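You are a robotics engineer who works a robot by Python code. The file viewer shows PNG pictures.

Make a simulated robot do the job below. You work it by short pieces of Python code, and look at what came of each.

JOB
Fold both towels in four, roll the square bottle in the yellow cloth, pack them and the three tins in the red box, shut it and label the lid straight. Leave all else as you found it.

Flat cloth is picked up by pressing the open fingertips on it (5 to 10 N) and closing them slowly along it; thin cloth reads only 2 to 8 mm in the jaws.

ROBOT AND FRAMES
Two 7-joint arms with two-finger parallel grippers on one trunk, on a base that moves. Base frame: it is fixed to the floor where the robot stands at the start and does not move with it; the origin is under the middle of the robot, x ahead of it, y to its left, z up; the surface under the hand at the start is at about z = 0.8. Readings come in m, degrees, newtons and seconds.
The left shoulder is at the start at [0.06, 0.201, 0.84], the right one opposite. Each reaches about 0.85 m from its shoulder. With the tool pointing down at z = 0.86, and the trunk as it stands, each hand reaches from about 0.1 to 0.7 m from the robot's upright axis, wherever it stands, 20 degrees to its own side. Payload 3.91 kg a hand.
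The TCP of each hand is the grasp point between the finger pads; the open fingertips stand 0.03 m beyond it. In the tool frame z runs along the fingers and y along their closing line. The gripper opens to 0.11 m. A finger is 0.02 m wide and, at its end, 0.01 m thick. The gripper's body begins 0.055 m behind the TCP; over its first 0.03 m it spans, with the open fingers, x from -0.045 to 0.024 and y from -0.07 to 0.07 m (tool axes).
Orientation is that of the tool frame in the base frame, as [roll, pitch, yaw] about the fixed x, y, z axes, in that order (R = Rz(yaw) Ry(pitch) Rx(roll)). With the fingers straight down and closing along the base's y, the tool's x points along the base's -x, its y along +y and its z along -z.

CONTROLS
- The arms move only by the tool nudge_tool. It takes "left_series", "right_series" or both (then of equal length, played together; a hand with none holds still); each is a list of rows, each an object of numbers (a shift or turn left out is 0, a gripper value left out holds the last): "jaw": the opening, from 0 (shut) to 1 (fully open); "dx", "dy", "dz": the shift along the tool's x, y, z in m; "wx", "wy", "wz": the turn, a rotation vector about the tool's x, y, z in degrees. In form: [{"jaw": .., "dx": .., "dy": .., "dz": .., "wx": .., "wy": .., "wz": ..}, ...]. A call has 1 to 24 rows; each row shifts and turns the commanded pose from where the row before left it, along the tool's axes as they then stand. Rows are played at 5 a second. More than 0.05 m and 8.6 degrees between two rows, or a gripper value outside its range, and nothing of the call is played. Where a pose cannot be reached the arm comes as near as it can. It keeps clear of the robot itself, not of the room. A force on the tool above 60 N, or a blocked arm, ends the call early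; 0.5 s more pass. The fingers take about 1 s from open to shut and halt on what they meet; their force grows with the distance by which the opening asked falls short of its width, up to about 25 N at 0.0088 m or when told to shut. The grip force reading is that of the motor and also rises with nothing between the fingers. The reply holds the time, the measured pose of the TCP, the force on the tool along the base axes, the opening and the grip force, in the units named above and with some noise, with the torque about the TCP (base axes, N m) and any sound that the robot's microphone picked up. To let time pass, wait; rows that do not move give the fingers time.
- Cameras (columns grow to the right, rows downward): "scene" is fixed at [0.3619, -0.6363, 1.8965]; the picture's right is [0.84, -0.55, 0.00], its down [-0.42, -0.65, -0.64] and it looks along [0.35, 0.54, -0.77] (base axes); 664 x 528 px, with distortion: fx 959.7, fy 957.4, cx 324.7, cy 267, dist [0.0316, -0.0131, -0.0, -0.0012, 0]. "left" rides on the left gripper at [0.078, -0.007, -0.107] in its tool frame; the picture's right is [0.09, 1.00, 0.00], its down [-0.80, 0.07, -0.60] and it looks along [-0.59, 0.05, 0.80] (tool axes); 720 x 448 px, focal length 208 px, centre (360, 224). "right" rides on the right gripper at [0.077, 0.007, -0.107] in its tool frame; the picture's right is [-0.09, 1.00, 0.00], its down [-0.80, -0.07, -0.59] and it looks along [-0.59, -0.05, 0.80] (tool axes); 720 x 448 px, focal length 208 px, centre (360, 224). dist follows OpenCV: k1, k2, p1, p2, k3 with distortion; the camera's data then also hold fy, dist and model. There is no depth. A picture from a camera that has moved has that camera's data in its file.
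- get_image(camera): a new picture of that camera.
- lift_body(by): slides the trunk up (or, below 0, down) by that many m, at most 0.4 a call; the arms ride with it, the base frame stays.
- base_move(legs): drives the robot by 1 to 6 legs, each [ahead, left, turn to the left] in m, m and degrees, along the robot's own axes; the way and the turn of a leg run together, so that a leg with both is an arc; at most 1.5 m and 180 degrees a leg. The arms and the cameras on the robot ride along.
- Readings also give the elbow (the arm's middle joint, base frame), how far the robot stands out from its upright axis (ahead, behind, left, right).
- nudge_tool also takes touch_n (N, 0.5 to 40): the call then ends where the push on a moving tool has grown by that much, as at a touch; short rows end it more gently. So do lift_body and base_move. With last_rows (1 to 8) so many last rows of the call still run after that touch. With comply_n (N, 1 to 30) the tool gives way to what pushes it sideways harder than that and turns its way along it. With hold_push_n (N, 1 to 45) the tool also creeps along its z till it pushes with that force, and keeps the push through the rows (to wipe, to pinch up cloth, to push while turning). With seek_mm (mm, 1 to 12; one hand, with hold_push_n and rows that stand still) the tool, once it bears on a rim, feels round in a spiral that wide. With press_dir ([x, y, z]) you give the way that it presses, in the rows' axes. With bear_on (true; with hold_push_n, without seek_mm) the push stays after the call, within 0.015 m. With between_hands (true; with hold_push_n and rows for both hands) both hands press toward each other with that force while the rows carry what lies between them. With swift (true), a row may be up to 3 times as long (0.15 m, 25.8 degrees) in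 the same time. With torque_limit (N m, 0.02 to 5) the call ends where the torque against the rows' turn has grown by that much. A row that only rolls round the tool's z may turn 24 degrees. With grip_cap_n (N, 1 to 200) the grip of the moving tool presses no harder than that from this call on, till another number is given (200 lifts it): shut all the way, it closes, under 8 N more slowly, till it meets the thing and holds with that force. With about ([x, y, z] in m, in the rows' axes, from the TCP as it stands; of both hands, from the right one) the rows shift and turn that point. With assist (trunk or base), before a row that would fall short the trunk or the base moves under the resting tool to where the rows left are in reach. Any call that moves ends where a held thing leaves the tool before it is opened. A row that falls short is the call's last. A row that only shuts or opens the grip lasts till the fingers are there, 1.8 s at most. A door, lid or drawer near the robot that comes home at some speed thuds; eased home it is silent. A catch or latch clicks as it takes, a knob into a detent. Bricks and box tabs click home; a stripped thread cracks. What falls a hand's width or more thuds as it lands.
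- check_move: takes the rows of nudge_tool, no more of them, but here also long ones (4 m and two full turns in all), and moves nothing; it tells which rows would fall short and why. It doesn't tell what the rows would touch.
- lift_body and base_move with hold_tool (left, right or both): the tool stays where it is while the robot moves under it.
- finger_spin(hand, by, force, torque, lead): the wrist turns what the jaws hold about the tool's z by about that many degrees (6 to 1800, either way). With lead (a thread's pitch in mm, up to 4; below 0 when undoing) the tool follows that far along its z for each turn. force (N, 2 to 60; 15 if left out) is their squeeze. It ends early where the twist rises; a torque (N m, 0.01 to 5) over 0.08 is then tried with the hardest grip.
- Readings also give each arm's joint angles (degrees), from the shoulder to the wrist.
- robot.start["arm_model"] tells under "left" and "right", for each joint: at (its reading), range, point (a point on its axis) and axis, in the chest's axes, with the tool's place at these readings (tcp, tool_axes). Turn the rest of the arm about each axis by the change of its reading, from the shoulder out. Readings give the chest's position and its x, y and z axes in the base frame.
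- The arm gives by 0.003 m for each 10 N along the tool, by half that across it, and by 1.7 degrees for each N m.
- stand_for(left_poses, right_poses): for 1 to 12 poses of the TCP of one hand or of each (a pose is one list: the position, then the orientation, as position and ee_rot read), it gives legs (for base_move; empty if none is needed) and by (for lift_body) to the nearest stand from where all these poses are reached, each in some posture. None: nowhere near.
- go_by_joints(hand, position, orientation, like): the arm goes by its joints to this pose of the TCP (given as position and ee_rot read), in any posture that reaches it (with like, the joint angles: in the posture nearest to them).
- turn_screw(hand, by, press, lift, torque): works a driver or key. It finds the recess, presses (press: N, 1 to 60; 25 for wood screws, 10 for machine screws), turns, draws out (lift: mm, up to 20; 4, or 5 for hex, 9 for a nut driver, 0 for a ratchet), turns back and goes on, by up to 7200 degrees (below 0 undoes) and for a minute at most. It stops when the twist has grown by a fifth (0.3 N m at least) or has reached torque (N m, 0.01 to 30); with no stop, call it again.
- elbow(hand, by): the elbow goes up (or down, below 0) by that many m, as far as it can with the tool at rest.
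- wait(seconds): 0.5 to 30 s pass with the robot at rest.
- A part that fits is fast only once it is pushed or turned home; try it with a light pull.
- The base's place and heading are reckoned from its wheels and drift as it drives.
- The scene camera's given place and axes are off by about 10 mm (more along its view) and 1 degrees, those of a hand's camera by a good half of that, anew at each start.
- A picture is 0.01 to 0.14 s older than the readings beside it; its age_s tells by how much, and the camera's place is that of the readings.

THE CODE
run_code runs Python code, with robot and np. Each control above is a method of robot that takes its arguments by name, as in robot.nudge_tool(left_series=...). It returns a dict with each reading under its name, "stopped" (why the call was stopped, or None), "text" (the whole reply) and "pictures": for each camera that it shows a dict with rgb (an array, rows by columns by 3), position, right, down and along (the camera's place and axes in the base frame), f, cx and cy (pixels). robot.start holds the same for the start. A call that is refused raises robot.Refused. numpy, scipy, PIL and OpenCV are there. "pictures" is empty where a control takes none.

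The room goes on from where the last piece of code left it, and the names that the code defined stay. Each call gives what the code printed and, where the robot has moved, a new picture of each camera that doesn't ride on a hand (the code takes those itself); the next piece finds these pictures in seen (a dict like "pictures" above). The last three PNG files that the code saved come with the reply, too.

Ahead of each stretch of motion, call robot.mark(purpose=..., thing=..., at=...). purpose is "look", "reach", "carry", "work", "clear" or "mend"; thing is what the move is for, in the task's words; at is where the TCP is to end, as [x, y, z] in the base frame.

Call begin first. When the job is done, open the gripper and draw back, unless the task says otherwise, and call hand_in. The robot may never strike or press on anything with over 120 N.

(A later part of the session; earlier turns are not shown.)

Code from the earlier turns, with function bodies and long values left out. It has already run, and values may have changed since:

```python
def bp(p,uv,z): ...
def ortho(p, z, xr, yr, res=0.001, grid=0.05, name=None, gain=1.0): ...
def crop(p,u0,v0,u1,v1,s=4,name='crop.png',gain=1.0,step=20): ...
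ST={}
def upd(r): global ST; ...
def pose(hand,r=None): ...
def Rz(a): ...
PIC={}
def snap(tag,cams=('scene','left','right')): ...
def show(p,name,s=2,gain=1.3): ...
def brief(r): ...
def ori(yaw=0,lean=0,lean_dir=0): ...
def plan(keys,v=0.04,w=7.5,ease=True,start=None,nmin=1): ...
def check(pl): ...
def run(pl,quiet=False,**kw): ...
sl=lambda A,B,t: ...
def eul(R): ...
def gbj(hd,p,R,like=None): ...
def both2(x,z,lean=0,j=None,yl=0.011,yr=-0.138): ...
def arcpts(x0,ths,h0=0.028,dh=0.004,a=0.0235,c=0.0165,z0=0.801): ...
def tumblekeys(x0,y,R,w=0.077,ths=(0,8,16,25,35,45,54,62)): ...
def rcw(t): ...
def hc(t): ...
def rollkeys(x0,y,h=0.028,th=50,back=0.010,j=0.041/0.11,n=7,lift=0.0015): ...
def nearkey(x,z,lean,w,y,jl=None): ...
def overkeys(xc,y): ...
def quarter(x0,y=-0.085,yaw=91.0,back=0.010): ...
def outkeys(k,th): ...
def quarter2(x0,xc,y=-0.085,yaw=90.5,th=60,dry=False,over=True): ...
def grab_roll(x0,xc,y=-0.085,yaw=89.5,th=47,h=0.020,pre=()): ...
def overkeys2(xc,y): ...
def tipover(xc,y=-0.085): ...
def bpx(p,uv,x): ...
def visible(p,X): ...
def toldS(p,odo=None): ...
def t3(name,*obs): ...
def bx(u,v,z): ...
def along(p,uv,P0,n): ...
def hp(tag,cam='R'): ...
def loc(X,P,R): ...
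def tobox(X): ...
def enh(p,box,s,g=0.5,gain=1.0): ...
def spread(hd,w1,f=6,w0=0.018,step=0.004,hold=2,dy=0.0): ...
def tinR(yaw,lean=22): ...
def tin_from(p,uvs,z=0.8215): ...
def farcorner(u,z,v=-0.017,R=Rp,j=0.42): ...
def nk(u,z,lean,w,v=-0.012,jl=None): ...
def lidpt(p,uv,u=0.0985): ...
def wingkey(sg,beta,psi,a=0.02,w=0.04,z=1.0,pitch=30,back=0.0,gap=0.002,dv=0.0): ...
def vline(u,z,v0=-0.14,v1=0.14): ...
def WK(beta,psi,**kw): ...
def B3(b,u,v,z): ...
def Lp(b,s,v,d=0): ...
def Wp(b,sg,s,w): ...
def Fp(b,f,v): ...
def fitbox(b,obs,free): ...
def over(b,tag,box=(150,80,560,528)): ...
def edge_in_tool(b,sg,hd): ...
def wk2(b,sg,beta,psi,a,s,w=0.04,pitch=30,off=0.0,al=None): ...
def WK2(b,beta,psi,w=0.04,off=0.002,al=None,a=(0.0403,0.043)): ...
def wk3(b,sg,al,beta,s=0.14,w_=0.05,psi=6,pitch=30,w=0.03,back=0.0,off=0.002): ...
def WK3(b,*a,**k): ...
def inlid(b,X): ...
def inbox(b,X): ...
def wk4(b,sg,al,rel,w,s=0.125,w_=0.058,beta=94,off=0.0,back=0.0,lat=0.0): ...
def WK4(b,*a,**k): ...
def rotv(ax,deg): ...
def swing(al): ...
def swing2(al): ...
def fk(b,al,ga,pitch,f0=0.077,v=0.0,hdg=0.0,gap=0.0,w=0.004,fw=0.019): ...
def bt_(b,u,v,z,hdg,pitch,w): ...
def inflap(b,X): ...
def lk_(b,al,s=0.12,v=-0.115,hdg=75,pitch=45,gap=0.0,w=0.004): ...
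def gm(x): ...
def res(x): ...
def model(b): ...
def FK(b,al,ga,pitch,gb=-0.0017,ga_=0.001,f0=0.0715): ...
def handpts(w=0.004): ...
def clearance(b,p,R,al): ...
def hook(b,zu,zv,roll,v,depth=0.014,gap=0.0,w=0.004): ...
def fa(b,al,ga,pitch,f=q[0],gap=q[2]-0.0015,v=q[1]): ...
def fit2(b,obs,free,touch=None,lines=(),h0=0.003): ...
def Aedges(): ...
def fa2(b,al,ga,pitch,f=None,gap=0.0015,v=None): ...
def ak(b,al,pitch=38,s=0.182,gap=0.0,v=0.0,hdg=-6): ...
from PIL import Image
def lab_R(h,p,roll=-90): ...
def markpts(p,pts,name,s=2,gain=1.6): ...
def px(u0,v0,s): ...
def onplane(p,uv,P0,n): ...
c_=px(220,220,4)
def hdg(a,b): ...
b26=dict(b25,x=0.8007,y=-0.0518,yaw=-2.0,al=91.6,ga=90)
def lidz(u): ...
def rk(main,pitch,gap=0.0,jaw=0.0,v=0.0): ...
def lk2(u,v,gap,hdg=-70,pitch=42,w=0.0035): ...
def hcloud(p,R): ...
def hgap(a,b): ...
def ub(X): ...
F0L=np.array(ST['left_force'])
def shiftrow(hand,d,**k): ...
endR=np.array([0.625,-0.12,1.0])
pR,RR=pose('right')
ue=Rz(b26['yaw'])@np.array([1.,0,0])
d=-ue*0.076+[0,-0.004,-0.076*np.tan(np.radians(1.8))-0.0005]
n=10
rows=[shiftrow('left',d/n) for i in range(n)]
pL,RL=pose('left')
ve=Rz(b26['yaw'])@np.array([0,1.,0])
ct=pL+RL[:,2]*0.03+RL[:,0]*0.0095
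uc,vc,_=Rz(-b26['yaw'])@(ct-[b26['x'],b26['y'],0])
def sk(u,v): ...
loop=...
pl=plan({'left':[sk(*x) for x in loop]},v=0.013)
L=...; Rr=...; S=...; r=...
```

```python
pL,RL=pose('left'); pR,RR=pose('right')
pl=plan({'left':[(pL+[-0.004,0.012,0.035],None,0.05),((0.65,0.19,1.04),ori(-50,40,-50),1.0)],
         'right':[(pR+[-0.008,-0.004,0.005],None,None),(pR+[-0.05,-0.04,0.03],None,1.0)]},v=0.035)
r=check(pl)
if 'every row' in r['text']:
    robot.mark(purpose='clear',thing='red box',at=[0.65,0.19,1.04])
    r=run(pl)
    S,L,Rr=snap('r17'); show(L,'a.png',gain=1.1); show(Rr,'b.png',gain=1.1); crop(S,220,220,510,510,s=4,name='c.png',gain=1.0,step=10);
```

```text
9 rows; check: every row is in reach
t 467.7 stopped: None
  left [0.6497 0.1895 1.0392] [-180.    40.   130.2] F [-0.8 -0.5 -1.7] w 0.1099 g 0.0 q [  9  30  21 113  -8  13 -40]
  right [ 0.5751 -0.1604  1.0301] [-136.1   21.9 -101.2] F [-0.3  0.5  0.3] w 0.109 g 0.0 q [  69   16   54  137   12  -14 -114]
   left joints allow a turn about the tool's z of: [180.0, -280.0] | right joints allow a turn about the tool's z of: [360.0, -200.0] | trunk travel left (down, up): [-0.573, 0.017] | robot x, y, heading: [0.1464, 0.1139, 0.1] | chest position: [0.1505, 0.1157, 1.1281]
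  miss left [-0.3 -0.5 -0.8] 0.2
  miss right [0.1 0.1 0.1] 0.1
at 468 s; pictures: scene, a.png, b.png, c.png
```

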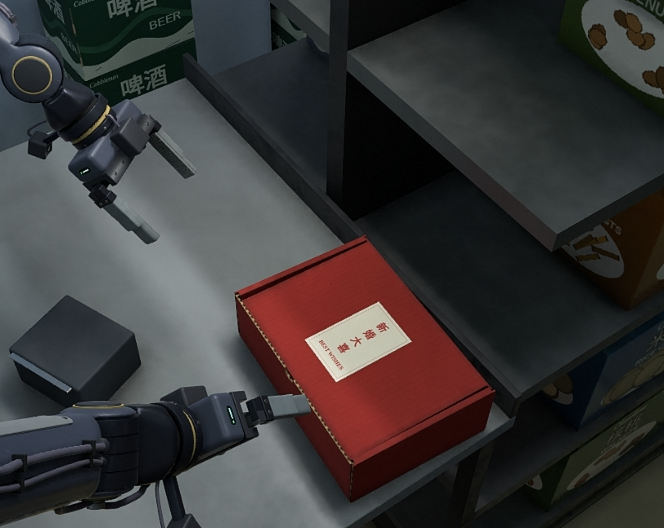

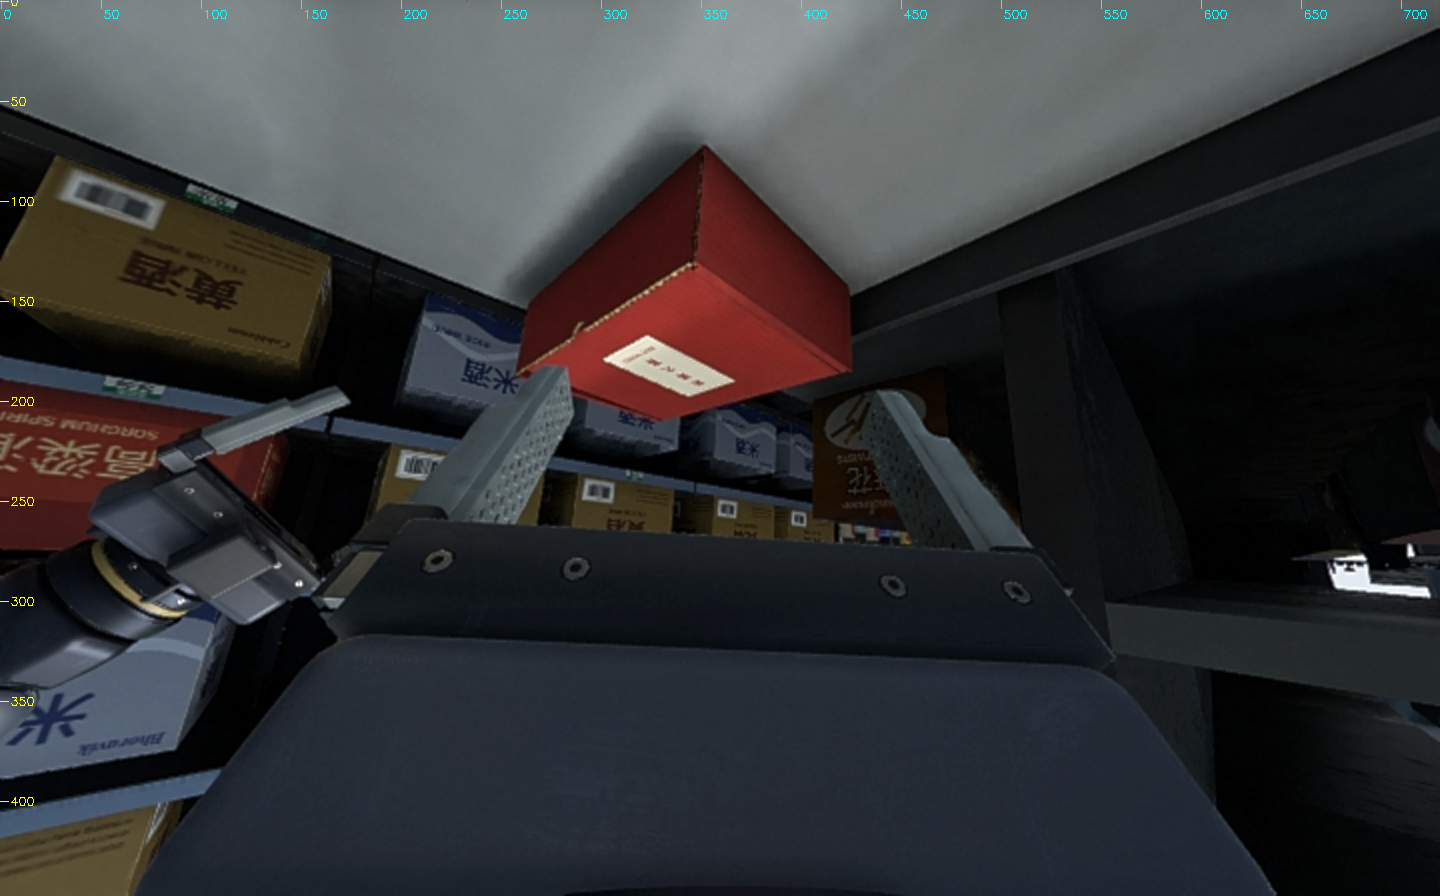

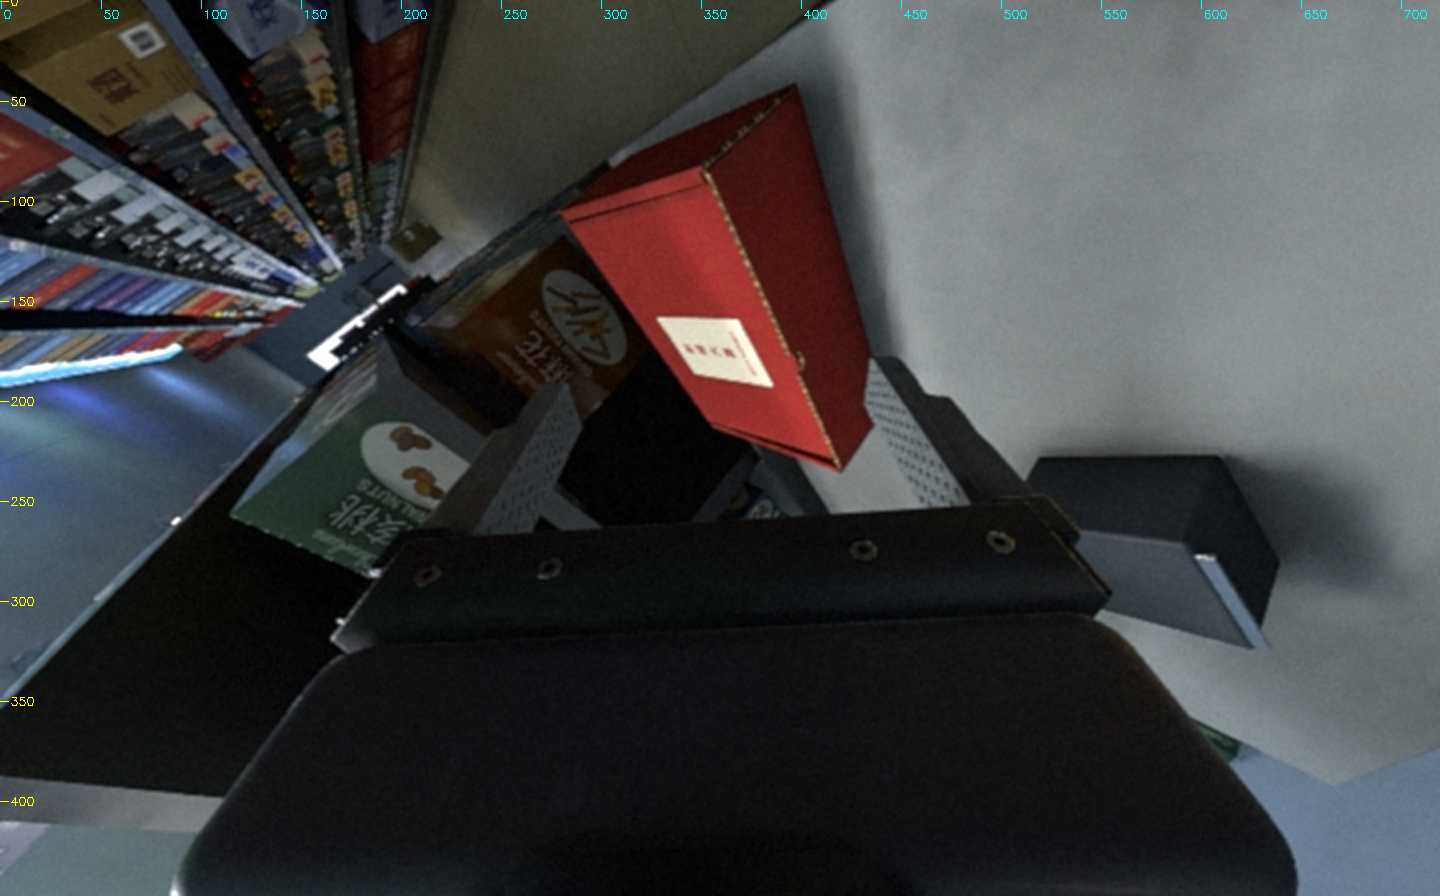

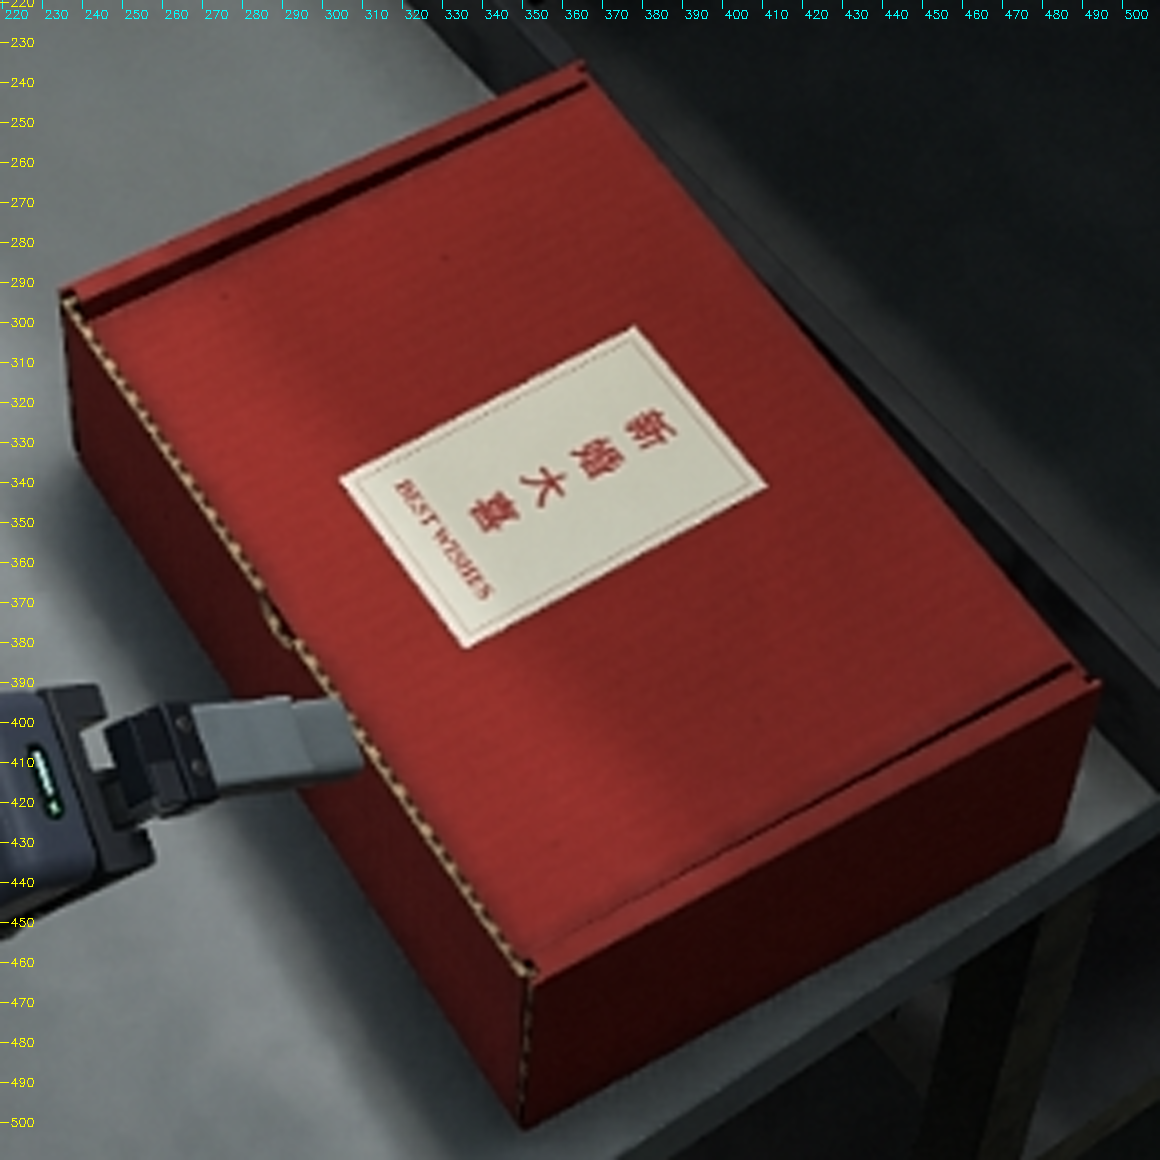

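```python
Sx=toldS(S)
BX={k:bp(Sx,uv,0.894) for k,uv in(('FL',c_(59,291)),('FR',c_(527,984)),('BL',c_(583,60)),('BR',c_(1103,683)))}
YB=np.mean([hdg(BX['FR'],BX['FL'])-90,hdg(BX['BR'],BX['BL'])-90,hdg(BX['FL'],BX['BL']),hdg(BX['FR'],BX['BR'])]); C0=np.mean(list(BX.values()),0)
A={k:bp(Sx,uv,z) for k,uv,z in(('NL',c_(338,479),0.8915),('NR',c_(466,650),0.8915),('FL',c_(634,325),0.895),('FR',c_(769,486),0.895))}
print('label vs box',[round(x-YB,2) for x in(hdg(A['NR'],A['NL'])-90,hdg(A['FR'],A['FL'])-90,hdg(A['NL'],A['FL']),hdg(A['NR'],A['FR']))],'centre mm',(ub(np.mean(list(A.values()),0))*1000).round(1), 'box',C0,YB)
S0=PIC['aS']['rgb']
Image.fromarray(np.clip(np.hstack([S0,S['rgb']])*1.25,0,255).astype(np.uint8)).resize((1992,792),Image.LANCZOS).save('a.png')
ortho(Sx,0.893,(0.67,0.93),(-0.23,0.12),res=0.0004,grid=None,name='b.png',gain=1.2);
```

```text
label vs box [np.float64(1.4), np.float64(1.48), np.float64(1.6), np.float64(1.45)] centre mm [-2.2  0.1 -0.8] box [ 0.7974 -0.0535  0.894 ] -2.25306896809255
at 468 s; pictures: a.png, b.png
```

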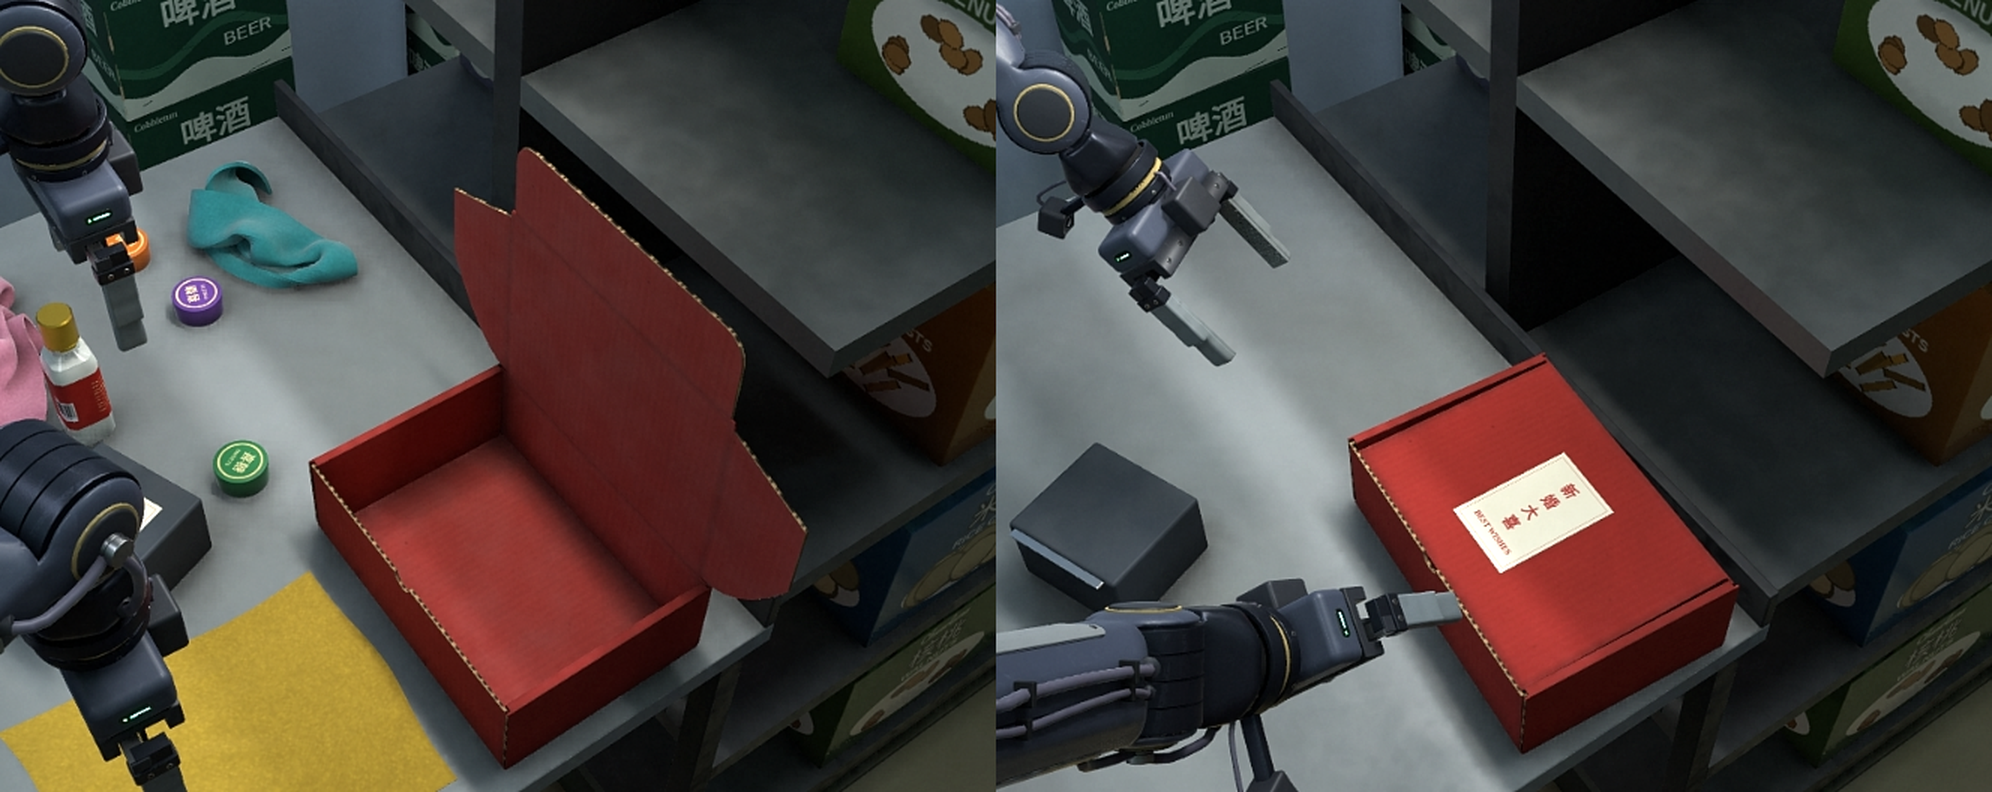

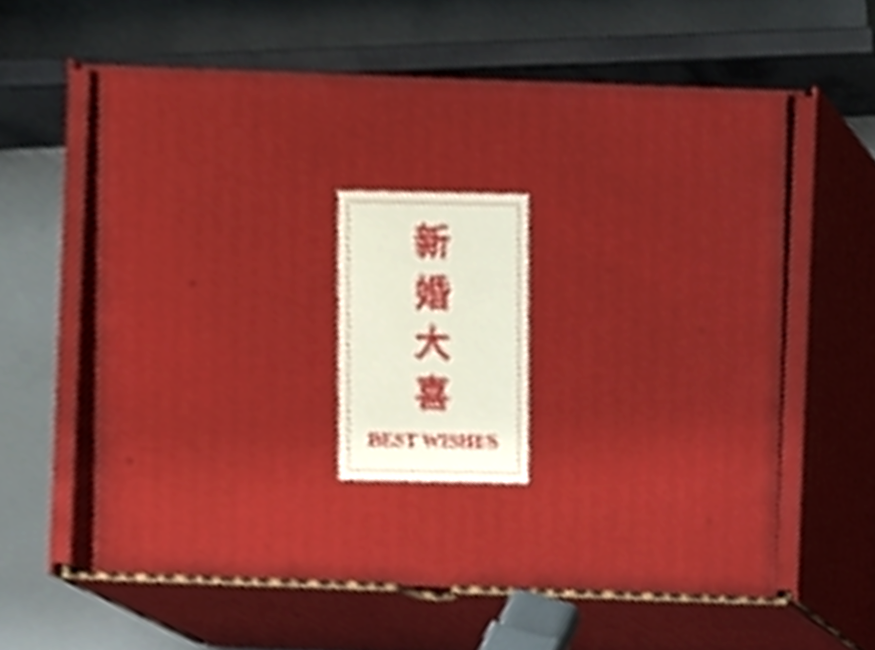

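Request:
hand_in()

```text
Handed in.
```

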